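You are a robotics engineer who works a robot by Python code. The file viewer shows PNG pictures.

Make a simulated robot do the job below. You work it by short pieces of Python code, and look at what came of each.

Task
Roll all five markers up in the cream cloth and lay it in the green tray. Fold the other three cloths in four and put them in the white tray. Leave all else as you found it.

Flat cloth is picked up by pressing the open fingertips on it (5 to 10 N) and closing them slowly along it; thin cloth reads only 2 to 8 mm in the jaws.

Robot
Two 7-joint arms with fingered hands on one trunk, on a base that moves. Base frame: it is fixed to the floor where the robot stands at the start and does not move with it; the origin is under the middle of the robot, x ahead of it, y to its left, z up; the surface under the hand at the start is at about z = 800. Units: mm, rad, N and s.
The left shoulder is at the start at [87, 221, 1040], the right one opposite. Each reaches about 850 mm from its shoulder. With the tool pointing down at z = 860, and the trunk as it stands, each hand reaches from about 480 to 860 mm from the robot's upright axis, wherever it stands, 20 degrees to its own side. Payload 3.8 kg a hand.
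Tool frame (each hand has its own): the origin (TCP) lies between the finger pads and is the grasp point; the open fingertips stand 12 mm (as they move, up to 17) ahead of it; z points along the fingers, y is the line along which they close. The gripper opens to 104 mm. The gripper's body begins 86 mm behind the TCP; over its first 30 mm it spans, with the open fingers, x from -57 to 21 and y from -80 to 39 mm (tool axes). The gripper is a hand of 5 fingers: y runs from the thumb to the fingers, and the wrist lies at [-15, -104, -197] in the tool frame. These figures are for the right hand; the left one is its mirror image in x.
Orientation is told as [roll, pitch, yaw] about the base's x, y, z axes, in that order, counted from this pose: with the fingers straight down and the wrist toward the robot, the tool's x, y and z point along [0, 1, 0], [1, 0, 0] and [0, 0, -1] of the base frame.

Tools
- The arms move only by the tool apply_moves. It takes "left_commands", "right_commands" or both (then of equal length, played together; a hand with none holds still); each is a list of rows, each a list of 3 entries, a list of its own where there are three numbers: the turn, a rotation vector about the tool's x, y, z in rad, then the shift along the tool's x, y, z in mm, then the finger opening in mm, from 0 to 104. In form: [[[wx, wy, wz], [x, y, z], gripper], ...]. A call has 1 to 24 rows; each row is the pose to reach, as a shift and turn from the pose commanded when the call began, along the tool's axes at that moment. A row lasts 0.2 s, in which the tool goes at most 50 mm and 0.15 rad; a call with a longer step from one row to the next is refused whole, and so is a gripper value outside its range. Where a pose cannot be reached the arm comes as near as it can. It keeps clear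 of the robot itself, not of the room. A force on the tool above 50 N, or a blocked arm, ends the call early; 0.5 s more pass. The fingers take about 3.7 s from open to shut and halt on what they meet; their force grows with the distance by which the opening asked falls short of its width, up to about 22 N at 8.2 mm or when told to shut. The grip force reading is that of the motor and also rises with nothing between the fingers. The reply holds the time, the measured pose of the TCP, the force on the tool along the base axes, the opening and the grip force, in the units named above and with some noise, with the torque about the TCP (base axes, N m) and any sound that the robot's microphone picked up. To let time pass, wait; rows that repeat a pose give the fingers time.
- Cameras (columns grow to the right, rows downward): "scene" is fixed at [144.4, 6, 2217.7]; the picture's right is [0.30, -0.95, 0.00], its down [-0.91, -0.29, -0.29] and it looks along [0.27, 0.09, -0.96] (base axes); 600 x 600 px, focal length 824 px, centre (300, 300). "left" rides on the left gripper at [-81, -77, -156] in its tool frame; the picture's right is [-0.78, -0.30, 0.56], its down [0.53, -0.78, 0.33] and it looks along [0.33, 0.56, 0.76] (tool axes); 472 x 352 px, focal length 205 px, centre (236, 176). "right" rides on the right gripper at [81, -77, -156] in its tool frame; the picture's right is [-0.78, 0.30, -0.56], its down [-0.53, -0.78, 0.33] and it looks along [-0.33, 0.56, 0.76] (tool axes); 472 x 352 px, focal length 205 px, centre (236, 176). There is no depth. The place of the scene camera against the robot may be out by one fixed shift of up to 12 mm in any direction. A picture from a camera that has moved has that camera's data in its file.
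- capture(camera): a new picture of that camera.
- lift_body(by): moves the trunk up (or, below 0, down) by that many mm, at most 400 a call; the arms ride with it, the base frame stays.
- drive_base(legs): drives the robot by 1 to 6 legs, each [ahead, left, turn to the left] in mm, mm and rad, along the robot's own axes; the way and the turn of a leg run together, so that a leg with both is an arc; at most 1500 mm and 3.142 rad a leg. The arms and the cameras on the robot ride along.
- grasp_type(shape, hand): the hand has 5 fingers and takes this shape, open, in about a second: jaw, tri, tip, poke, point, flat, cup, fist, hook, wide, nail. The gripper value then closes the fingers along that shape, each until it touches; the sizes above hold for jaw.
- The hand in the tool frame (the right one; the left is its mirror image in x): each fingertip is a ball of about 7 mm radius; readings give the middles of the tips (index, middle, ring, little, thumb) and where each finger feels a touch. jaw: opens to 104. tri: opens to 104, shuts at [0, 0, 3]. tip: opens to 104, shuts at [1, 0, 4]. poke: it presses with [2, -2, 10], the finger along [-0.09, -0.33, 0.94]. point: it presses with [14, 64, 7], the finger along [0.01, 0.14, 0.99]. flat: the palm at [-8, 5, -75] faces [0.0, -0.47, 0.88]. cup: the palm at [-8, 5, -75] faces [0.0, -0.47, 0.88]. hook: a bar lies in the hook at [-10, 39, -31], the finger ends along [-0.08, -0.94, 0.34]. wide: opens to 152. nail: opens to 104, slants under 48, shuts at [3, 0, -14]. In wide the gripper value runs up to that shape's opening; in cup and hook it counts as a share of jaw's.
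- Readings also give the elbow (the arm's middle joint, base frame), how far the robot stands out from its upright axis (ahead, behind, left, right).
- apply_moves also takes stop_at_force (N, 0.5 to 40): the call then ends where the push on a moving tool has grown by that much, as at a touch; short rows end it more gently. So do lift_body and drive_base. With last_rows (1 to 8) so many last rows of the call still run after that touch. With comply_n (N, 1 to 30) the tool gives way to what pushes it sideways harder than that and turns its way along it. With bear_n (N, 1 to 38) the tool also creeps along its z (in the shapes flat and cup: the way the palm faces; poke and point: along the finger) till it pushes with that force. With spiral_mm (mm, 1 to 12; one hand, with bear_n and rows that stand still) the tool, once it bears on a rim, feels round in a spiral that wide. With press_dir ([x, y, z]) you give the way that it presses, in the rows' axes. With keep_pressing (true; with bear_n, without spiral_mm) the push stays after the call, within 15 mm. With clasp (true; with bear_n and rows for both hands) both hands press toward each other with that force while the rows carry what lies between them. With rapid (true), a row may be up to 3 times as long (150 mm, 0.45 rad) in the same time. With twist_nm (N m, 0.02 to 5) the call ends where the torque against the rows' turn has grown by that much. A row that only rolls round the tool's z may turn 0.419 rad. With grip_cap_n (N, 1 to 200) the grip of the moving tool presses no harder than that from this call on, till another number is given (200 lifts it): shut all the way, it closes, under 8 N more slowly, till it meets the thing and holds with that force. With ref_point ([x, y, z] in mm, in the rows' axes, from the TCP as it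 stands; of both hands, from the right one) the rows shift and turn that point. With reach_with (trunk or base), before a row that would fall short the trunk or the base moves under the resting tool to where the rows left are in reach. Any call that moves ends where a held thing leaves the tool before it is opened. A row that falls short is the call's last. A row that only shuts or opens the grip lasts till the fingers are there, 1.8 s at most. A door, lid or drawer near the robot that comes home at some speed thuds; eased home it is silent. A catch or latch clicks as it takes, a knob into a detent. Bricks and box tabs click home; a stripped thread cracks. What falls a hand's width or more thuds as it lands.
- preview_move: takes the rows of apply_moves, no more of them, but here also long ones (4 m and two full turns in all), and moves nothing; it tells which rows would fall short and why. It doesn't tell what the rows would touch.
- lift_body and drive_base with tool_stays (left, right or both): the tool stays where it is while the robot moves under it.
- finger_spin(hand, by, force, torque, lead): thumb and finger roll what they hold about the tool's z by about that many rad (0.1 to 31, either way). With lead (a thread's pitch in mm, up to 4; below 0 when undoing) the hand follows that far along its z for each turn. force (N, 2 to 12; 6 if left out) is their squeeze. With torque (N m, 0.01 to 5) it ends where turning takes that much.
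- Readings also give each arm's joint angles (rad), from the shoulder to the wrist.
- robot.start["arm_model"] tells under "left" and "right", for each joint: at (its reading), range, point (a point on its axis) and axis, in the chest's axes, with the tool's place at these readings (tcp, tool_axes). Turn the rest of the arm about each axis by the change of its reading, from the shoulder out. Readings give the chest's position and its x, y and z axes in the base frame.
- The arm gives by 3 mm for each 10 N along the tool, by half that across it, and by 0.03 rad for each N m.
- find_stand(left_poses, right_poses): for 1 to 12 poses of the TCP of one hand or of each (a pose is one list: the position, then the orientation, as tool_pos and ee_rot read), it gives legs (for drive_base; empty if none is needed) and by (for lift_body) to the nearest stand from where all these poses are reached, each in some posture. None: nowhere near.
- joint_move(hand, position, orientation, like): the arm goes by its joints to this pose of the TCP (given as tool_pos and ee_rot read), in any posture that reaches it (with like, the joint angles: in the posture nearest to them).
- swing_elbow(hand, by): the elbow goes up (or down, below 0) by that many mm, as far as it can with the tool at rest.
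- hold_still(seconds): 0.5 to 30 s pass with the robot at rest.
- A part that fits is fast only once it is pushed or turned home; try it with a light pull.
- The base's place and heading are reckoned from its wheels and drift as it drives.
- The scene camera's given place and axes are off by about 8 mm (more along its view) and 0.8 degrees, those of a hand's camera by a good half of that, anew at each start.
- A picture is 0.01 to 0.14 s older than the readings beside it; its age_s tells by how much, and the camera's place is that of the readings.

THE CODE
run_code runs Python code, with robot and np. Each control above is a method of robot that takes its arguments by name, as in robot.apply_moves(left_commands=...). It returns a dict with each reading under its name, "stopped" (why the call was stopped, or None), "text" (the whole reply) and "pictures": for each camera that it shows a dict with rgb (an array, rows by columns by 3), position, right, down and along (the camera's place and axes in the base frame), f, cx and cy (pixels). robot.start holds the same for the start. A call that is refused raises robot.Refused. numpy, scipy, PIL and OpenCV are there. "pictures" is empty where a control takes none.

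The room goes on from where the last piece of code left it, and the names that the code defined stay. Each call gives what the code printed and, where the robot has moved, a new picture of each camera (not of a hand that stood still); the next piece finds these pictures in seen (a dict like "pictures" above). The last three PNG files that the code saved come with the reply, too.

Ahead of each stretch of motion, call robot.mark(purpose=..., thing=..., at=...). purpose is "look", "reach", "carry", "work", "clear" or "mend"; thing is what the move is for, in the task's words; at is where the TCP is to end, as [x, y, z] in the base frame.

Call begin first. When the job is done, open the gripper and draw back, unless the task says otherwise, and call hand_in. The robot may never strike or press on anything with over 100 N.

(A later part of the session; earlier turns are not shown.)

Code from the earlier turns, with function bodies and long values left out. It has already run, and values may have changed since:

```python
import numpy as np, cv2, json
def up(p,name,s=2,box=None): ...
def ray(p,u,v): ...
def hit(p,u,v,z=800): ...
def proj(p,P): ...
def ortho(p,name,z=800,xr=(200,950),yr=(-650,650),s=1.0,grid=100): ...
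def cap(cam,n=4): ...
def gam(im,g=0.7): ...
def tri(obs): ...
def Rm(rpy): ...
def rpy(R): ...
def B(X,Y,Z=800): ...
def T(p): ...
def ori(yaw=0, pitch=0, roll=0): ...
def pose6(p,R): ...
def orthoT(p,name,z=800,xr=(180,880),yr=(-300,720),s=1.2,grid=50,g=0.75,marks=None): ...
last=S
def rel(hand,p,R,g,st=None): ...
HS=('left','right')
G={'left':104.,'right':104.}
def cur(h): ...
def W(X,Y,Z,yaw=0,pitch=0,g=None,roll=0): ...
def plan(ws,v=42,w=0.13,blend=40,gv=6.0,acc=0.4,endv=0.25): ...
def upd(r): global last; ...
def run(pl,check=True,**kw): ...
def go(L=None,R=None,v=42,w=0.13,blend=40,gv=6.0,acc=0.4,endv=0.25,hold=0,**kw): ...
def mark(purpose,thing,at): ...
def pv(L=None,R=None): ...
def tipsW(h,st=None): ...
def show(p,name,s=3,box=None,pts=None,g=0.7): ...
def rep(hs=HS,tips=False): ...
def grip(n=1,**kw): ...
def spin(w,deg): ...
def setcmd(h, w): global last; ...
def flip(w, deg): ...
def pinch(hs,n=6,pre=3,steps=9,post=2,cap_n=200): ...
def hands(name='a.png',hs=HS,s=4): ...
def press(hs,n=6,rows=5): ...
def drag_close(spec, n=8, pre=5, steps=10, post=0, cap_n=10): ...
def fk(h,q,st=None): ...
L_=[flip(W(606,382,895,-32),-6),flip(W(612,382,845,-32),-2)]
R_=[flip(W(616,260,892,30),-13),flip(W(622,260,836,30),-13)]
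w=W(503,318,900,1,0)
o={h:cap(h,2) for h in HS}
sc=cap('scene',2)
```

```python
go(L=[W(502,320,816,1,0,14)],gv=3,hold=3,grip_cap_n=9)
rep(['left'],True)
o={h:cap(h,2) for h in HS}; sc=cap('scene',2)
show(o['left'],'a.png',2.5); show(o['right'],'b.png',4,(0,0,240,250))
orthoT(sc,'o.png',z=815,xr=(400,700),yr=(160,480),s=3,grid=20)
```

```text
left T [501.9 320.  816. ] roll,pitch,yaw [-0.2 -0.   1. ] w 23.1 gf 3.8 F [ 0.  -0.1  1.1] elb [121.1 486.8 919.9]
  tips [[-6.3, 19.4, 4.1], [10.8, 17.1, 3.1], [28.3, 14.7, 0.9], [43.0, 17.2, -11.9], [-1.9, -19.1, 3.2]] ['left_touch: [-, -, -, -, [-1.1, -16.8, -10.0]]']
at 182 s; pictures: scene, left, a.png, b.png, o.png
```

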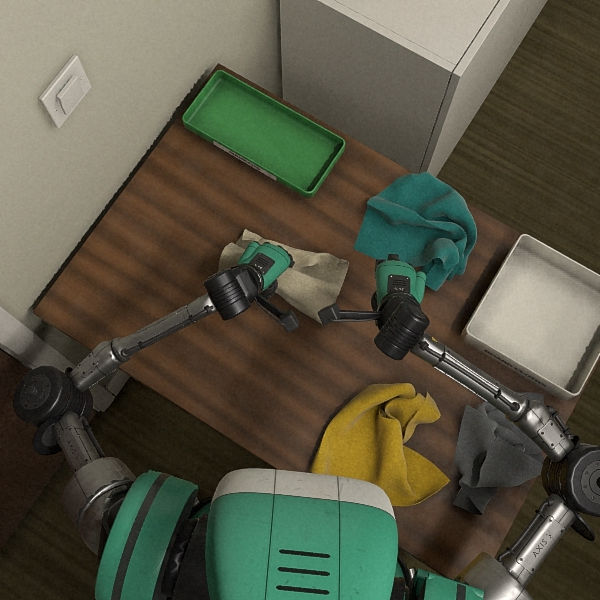

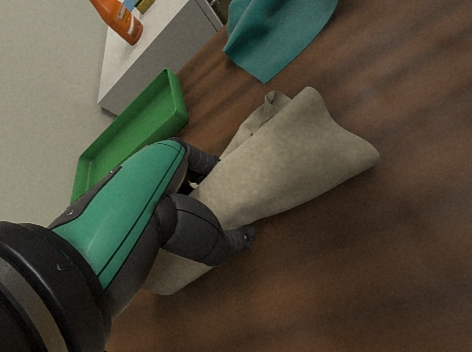

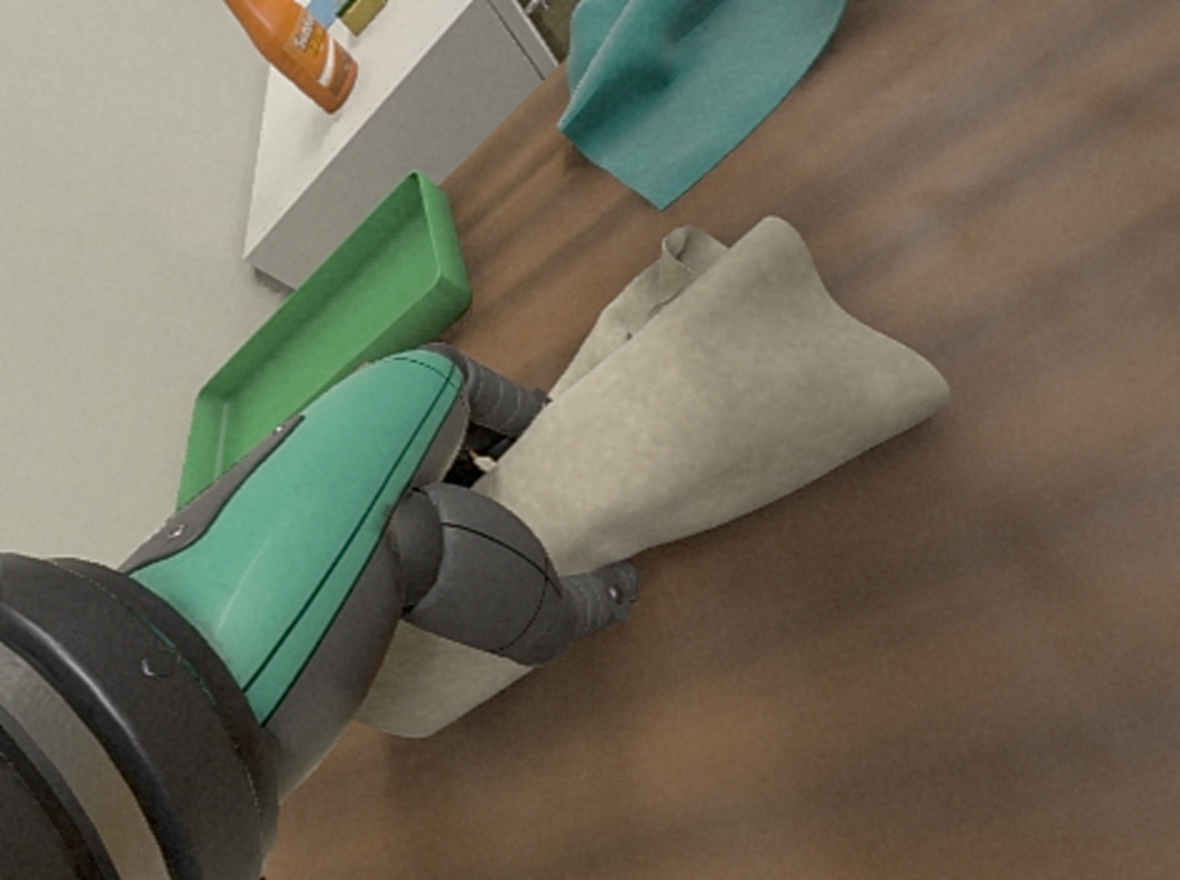

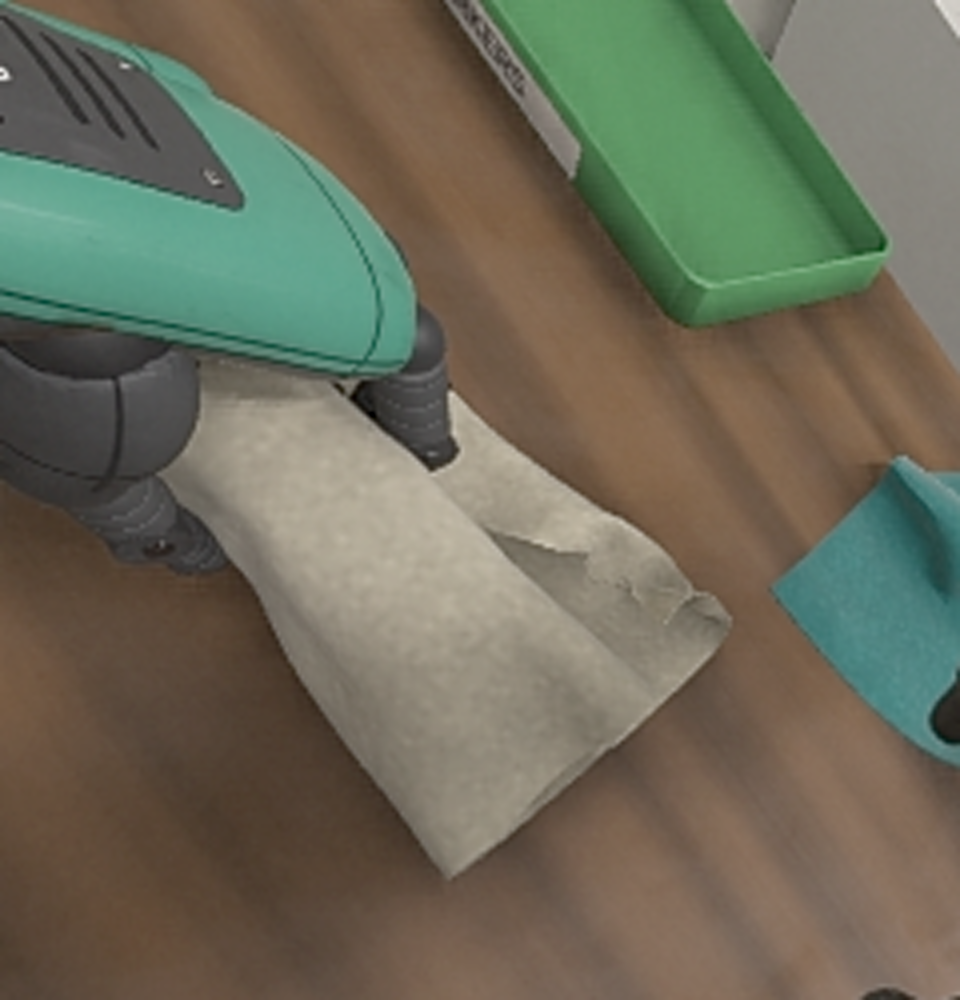

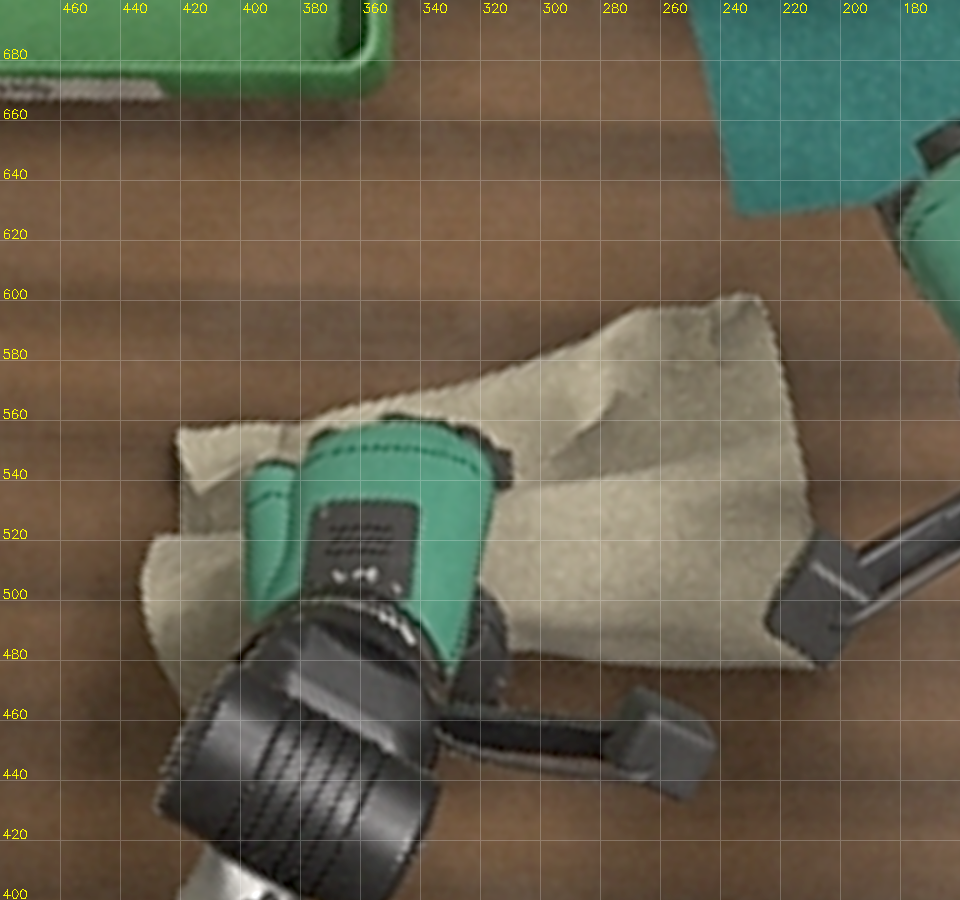

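```python
grip(2,left=8,grip_cap_n=7)
rep(['left'],True)
mark('work','cream cloth',B(560,340,900))
go(L=[W(502,320,845,0,0),W(520,322,880,-2,8)],v=12,blend=10)
rep(['left'],True)
o={h:cap(h,2) for h in HS}; sc=cap('scene',2)
show(o['left'],'a.png',2.5); show(o['right'],'b.png',4,(0,0,240,250))
orthoT(sc,'o.png',z=880,xr=(400,700),yr=(160,480),s=3,grid=20)
```

```text
left T [501.9 320.  816. ] roll,pitch,yaw [-0.2 -0.   1. ] w 23.1 gf 2.9 F [ 0.1 -0.2  1. ] elb [121.1 486.8 919.9]
  tips [[-6.3, 19.4, 4.1], [10.8, 17.1, 3.1], [28.3, 14.7, 0.9], [43.0, 17.2, -11.9], [-1.9, -19.1, 3.2]] ['left_touch: [-, -, -, -, [-0.5, -16.9, -9.4]]']
left T [519.8 322.6 879.7] roll,pitch,yaw [ 0.  8. -2.] w 19.2 gf 6.8 F [-0.1 -0.1 -1. ] elb [124.6 492.9 936.1]
  tips [[-5.5, 17.3, 4.3], [10.9, 15.7, 3.2], [27.7, 12.2, 1.7], [42.9, 15.4, -11.9], [-0.8, -20.3, 2.8]] ['left_touch: [-, -, -, -, [-0.3, -18.6, -8.9]]']
at 185 s; pictures: scene, left, a.png, b.png, o.png
```

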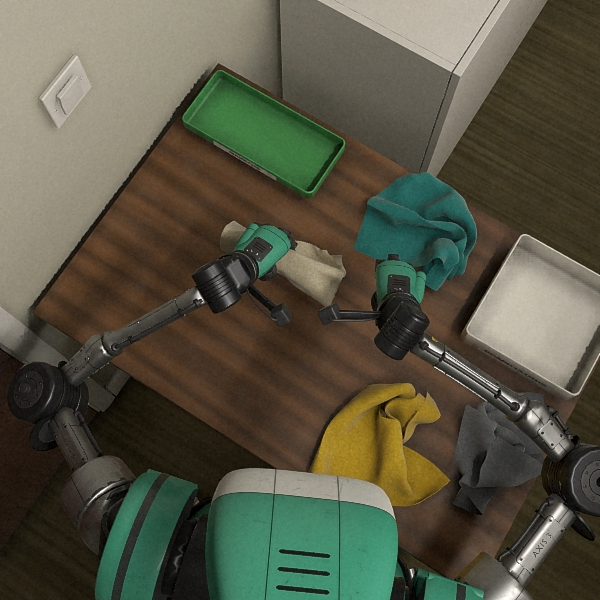

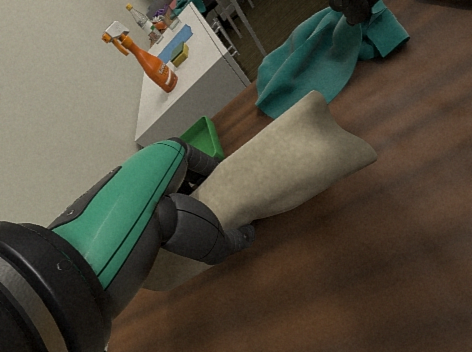

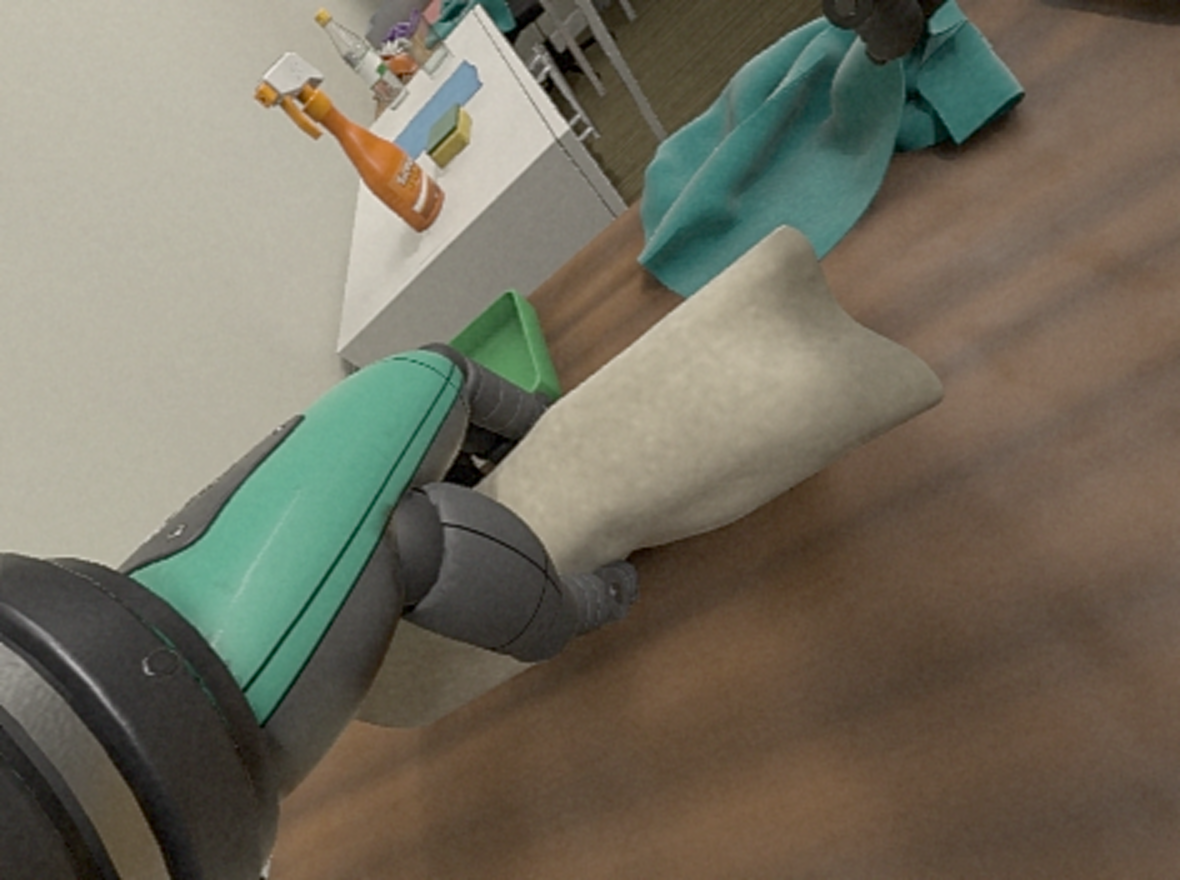

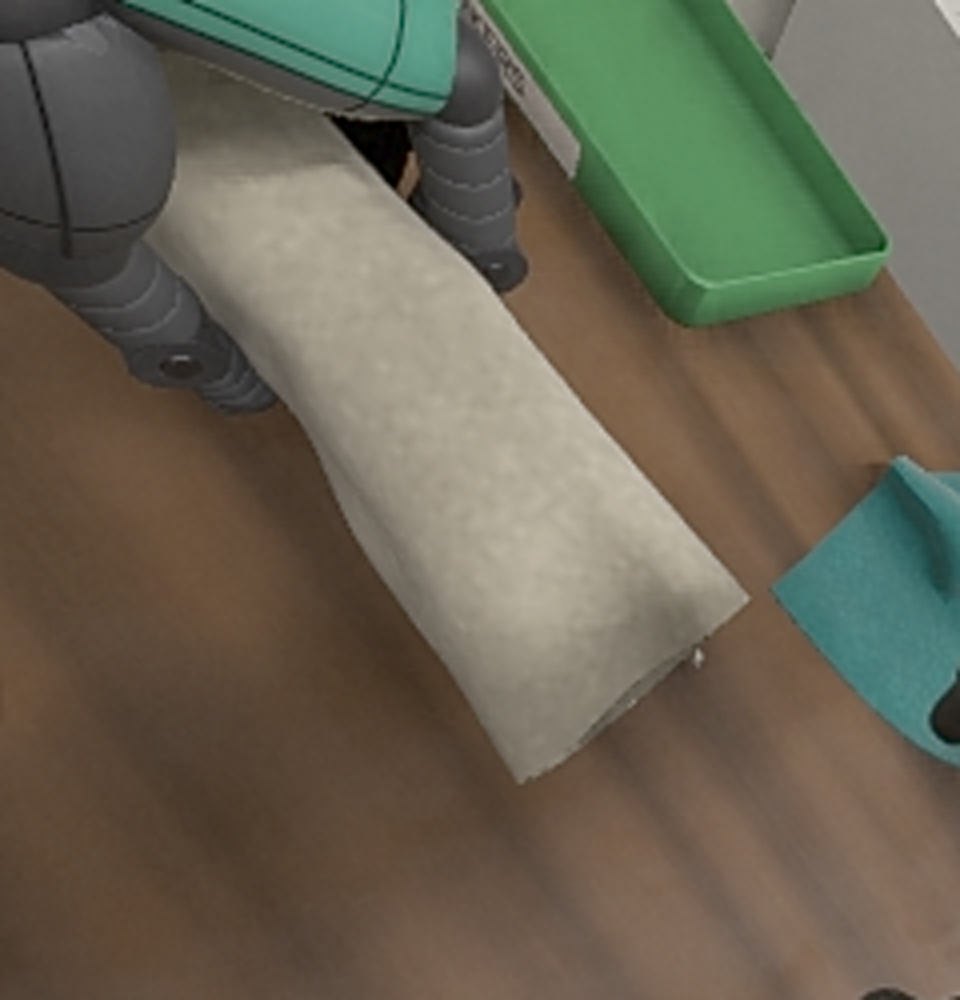

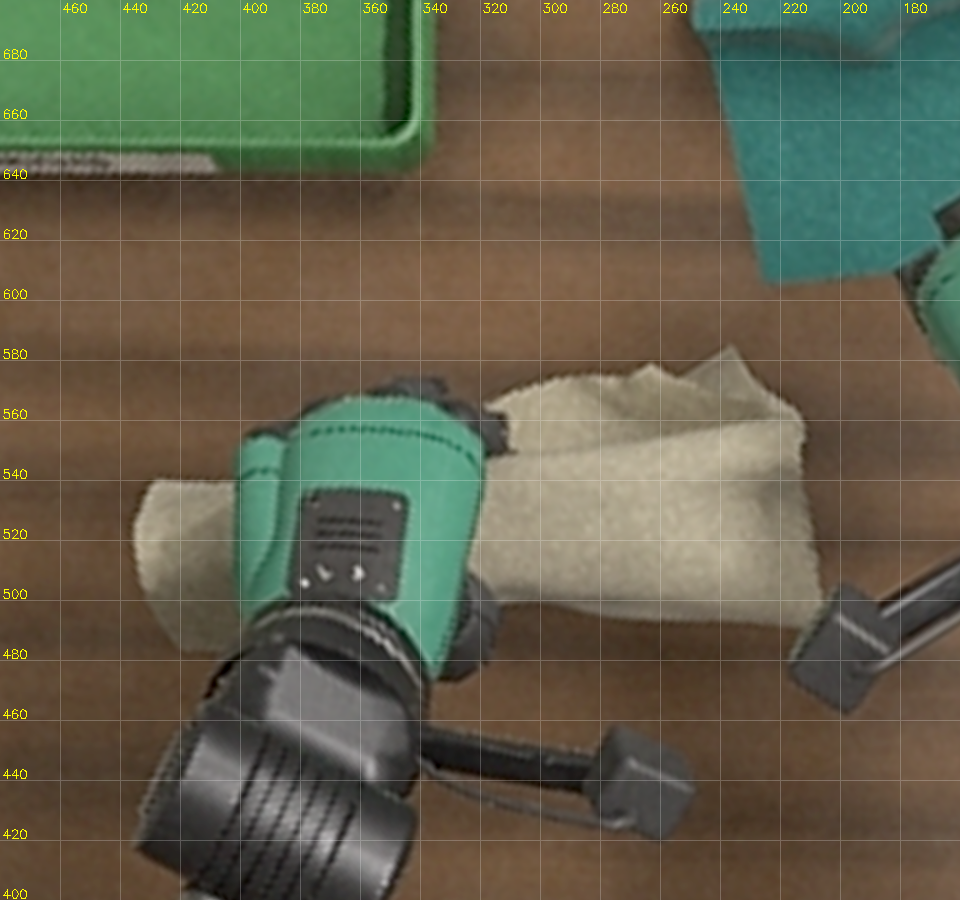

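```python
mark('carry','cream cloth',B(758,490,832))
L1=[spin(W(590,420,925,0,25),6),spin(W(685,490,915,0,36),6),spin(W(700,490,880,0,36),6)]
L2=[spin(W(730,490,855,0,36),6),spin(W(758,490,838,0,36),6),spin(W(760,490,826,0,36),6)]
pv(L1+L2)
go(L=L1,v=28,w=0.09)
rep(['left'],True)
o={h:cap(h,2) for h in HS}; sc=cap('scene',2)
show(o['left'],'a.png',2.5); show(o['right'],'b.png',4,(0,0,240,150))
orthoT(sc,'o.png',z=850,xr=(580,840),yr=(320,680),s=3,grid=20)
```

```text
every row is in reach
left T [699.3 490.5 879.7] roll,pitch,yaw [ 4.2 35.5 -7.2] w 18.9 gf 6.8 F [-0.3 -0.2 -1.2] elb [182.5 456.3 921.2]
  tips [[-5.5, 17.3, 4.3], [10.9, 15.7, 3.2], [27.7, 12.2, 1.7], [42.7, 15.8, -12.4], [-0.8, -20.3, 2.8]] ['left_touch: [-, -, -, -, [0.5, -18.2, -9.2]]']
at 188 s; pictures: scene, left, a.png, b.png, o.png
```

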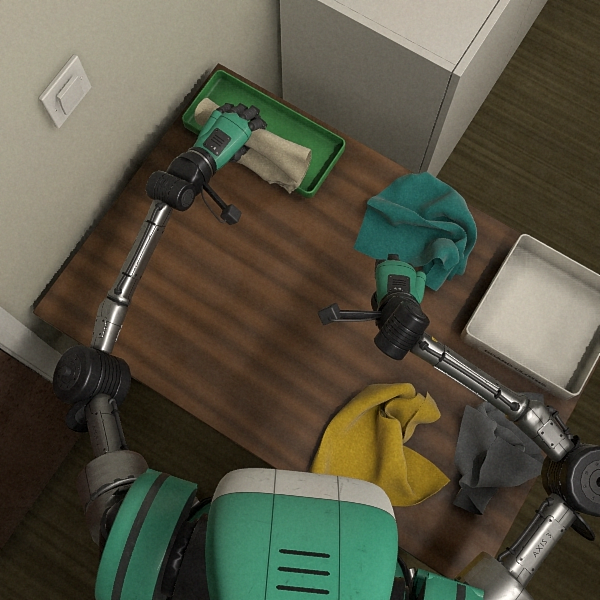

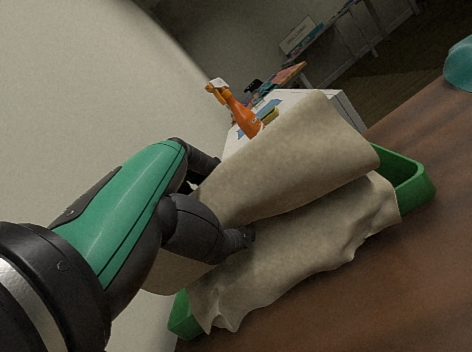

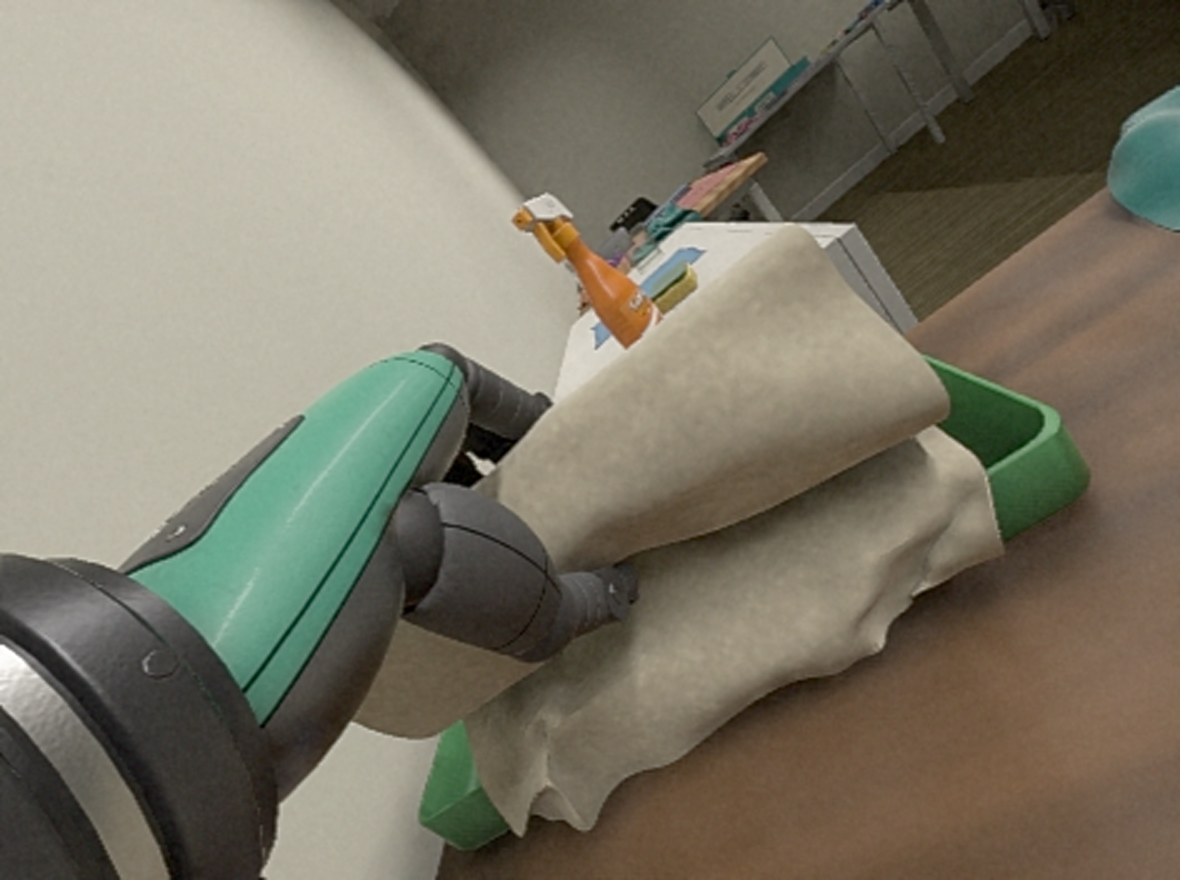

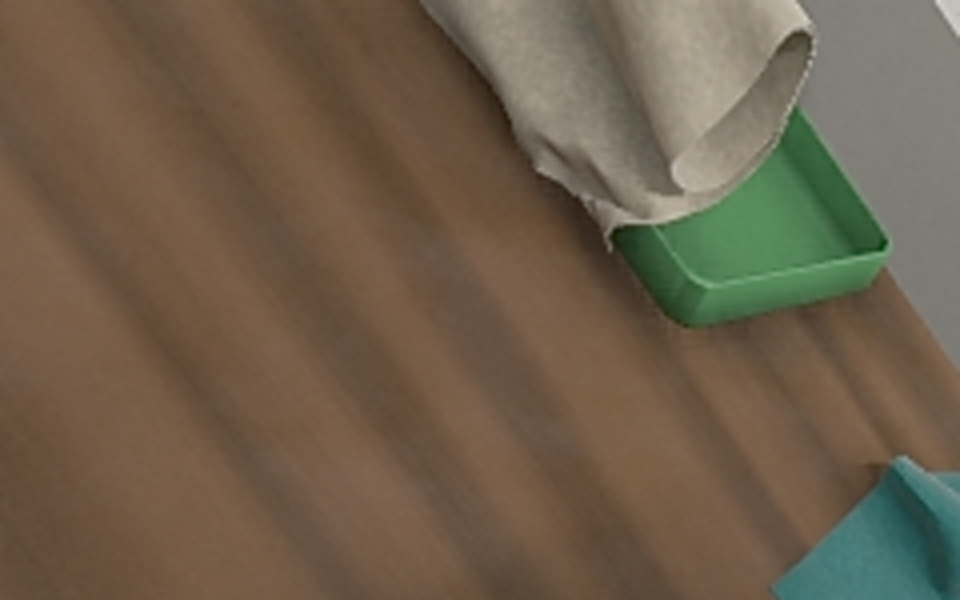

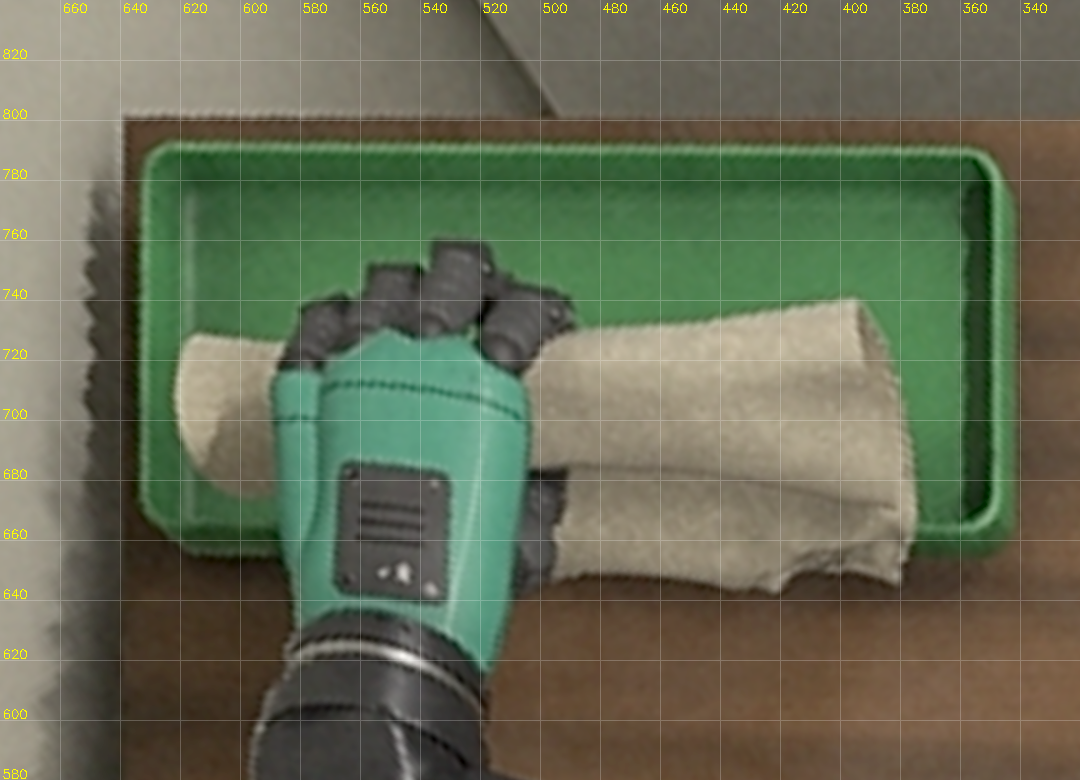

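```python
L2=[spin(W(745,490,878,0,36),6),spin(W(766,490,868,0,36),6),spin(W(766,490,845,0,36),6)]
pv(L2)
go(L=L2,v=14,blend=12)
rep(['left'],True)
o={h:cap(h,2) for h in HS}; sc=cap('scene',2)
show(o['left'],'a.png',2.5); show(o['right'],'b.png',4,(0,0,240,150))
orthoT(sc,'o.png',z=830,xr=(580,840),yr=(320,680),s=3,grid=20)
```

```text
every row is in reach
left T [766.2 490.2 845.7] roll,pitch,yaw [ 4.4 36.1 -7.2] w 18.9 gf 7.0 F [-0.2  0.  -1. ] elb [260.9 392.6 951.9]
  tips [[-5.5, 17.3, 4.3], [10.9, 15.7, 3.2], [27.7, 12.2, 1.7], [42.7, 15.8, -12.4], [-0.8, -20.3, 2.8]] ['left_touch: [-, -, -, -, [0.3, -17.7, -8.8]]']
at 191 s; pictures: scene, left, a.png, b.png, o.png
```

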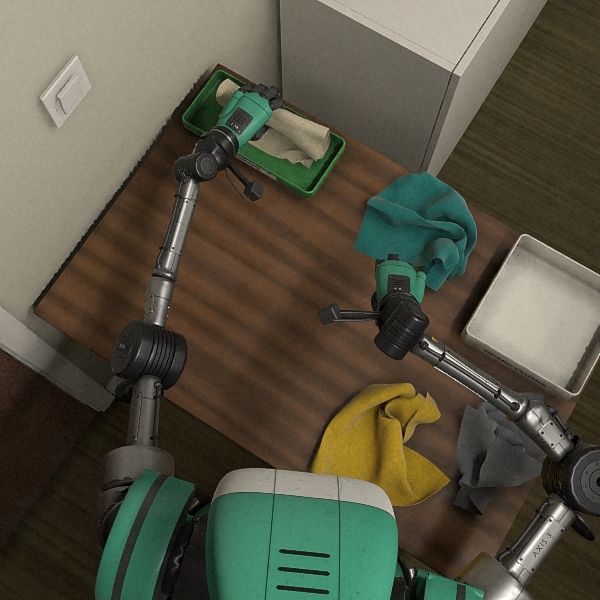

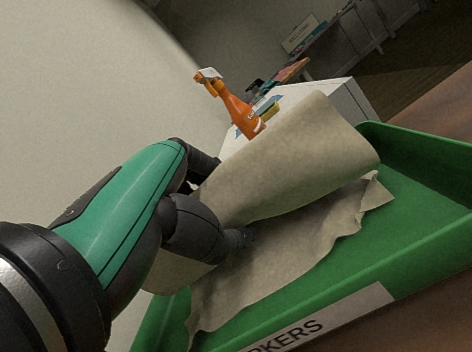

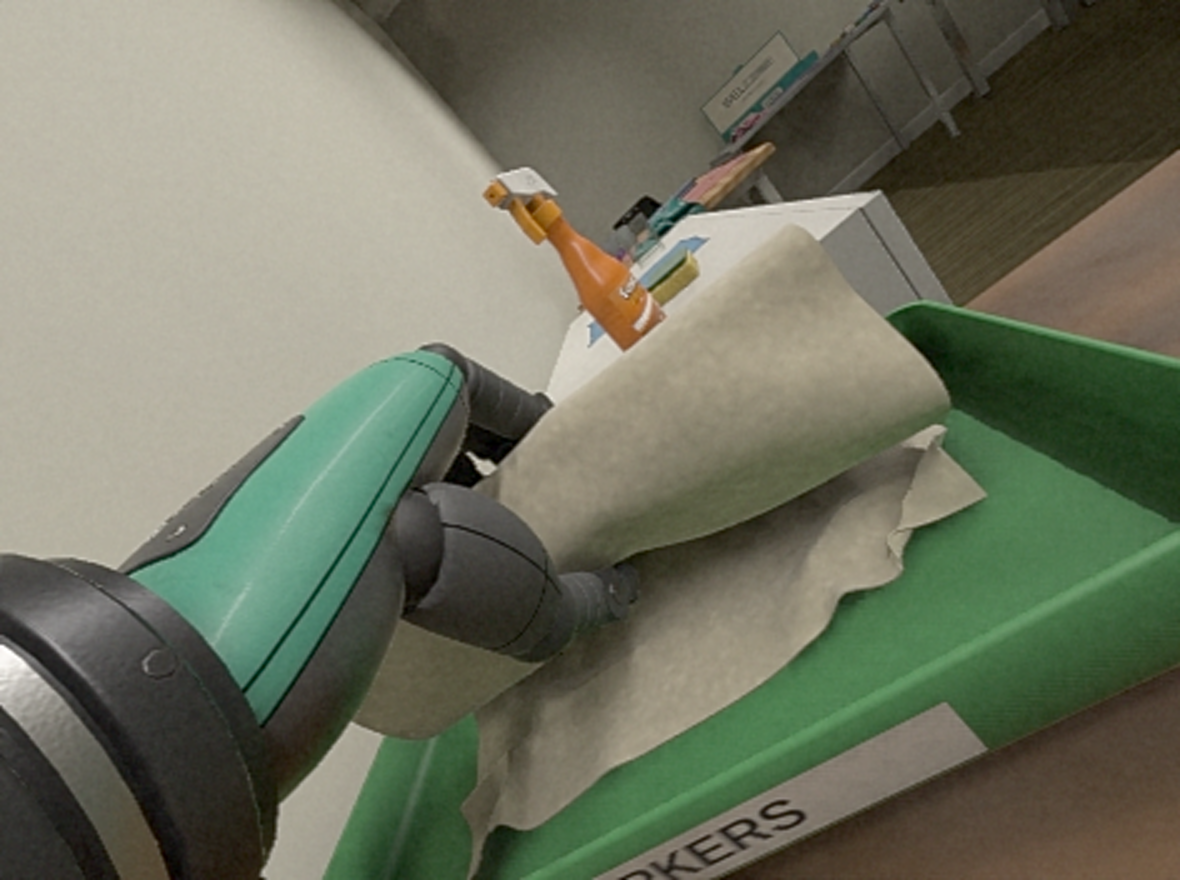

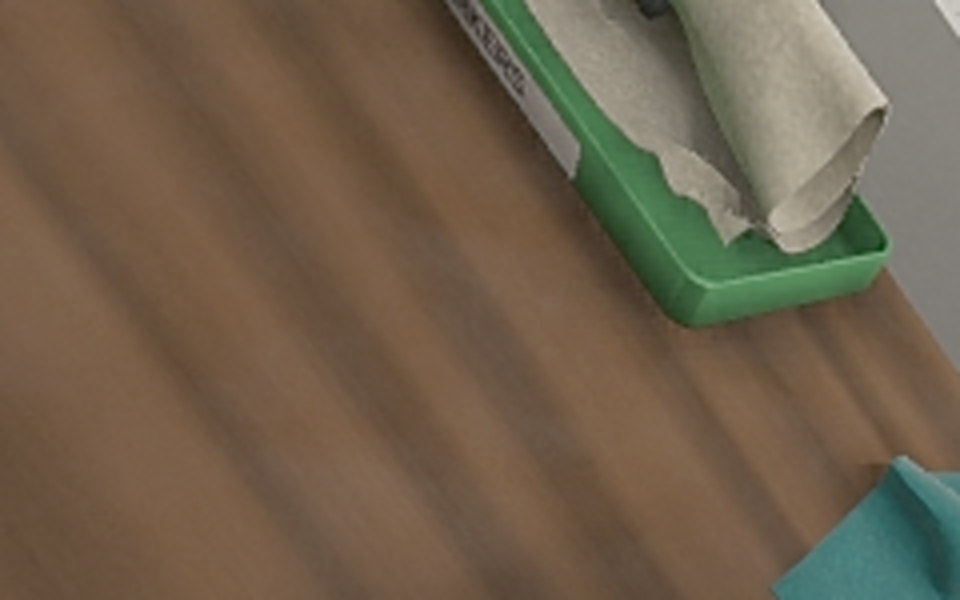

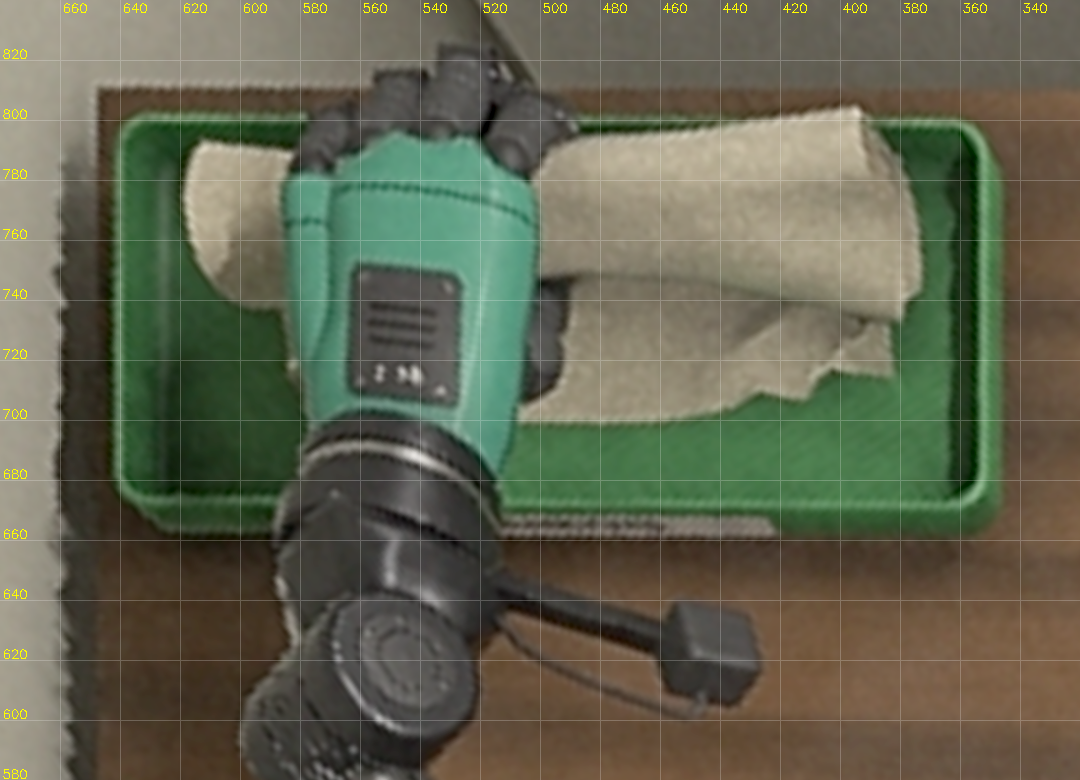

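```python
go(L=[spin(W(758,492,824,0,39),6)],v=4,stop_at_force=2.5)
rep(['left'],True)
o={h:cap(h,2) for h in HS}; sc=cap('scene',2)
show(o['left'],'a.png',2.5); show(o['right'],'b.png',4,(0,0,240,150))
```

```text
left T [757.9 491.4 826.3] roll,pitch,yaw [ 5.1 38.4 -7.9] w 19.8 gf 7.1 F [-0.1 -0.1 -0.2] elb [248.7 395.9 928.9]
  tips [[-5.5, 17.3, 4.3], [10.9, 15.7, 3.2], [27.7, 12.2, 1.7], [43.8, 15.6, -12.4], [-0.9, -18.9, 2.8]] ['left_touch: [-, -, -, -, [-1.5, -18.6, -3.7]]']
STOPPED stopped in row 8 (left hand): the force on the tool changed by as much as was asked; the commanded pose now lies on the row's line, as far along as the tool got
at 193 s; pictures: scene, left, a.png, b.png
```

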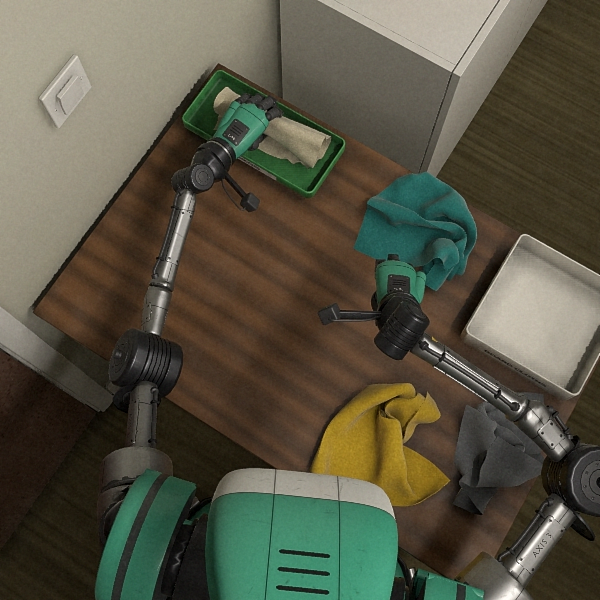

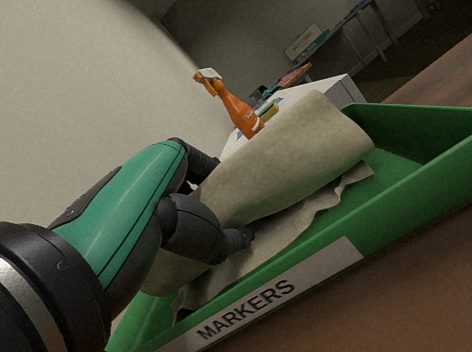

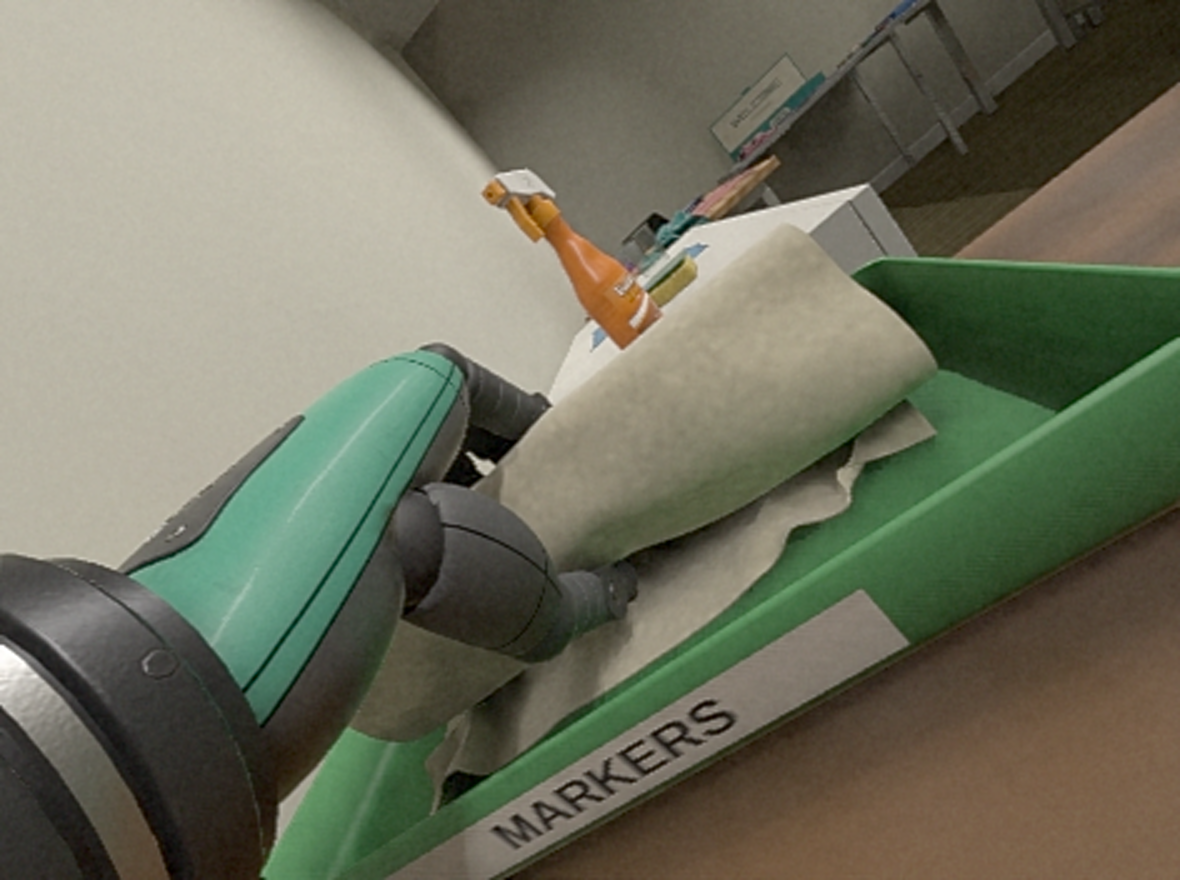

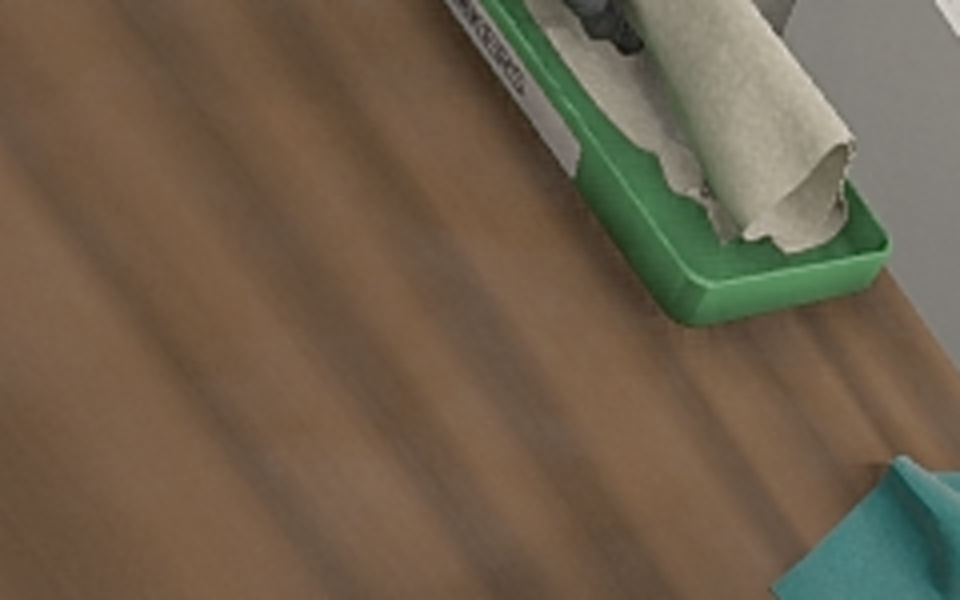

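```python
mark('clear','cream cloth',B(640,420,930))
G['left']=18
go(L=[spin(W(752,491,832,0,28,46),4),spin(W(746,491,834,0,16,74),2)],gv=5.5,w=0.06,blend=5,hold=1,stop_at_force=5,grip_cap_n=12)
rep(['left'],True)
if not last['stopped']:
    go(L=[W(744,491,890,0,16,80),W(620,400,930,-10,10,80)],v=30)
    rep(['left'])
o={h:cap(h,2) for h in HS}; sc=cap('scene',3)
show(o['left'],'a.png',2.5); show(o['right'],'b.png',4,(0,0,240,150))
orthoT(sc,'o.png',z=830,xr=(580,840),yr=(320,680),s=3,grid=20)
```

```text
left T [745.3 489.8 832.7] roll,pitch,yaw [ 0.5 17.9 -2.3] w 75.6 gf 0.0 F [-0.1  0.1  0.1] elb [ 287.8  368.8 1000.9]
  tips [[-6.0, 44.0, 4.4], [11.1, 43.9, 3.8], [28.0, 43.3, 0.4], [42.9, 45.5, -12.7], [0.9, -43.7, 3.7]] []
left T [620.7 398.5 931.5] roll,pitch,yaw [ -0.1   9.6 -10. ] w 82.2 gf 0.1 F [-0.1 -0.  -0.1] elb [232.4 398.9 906. ]
at 201 s; pictures: scene, left, a.png, b.png, o.png
```

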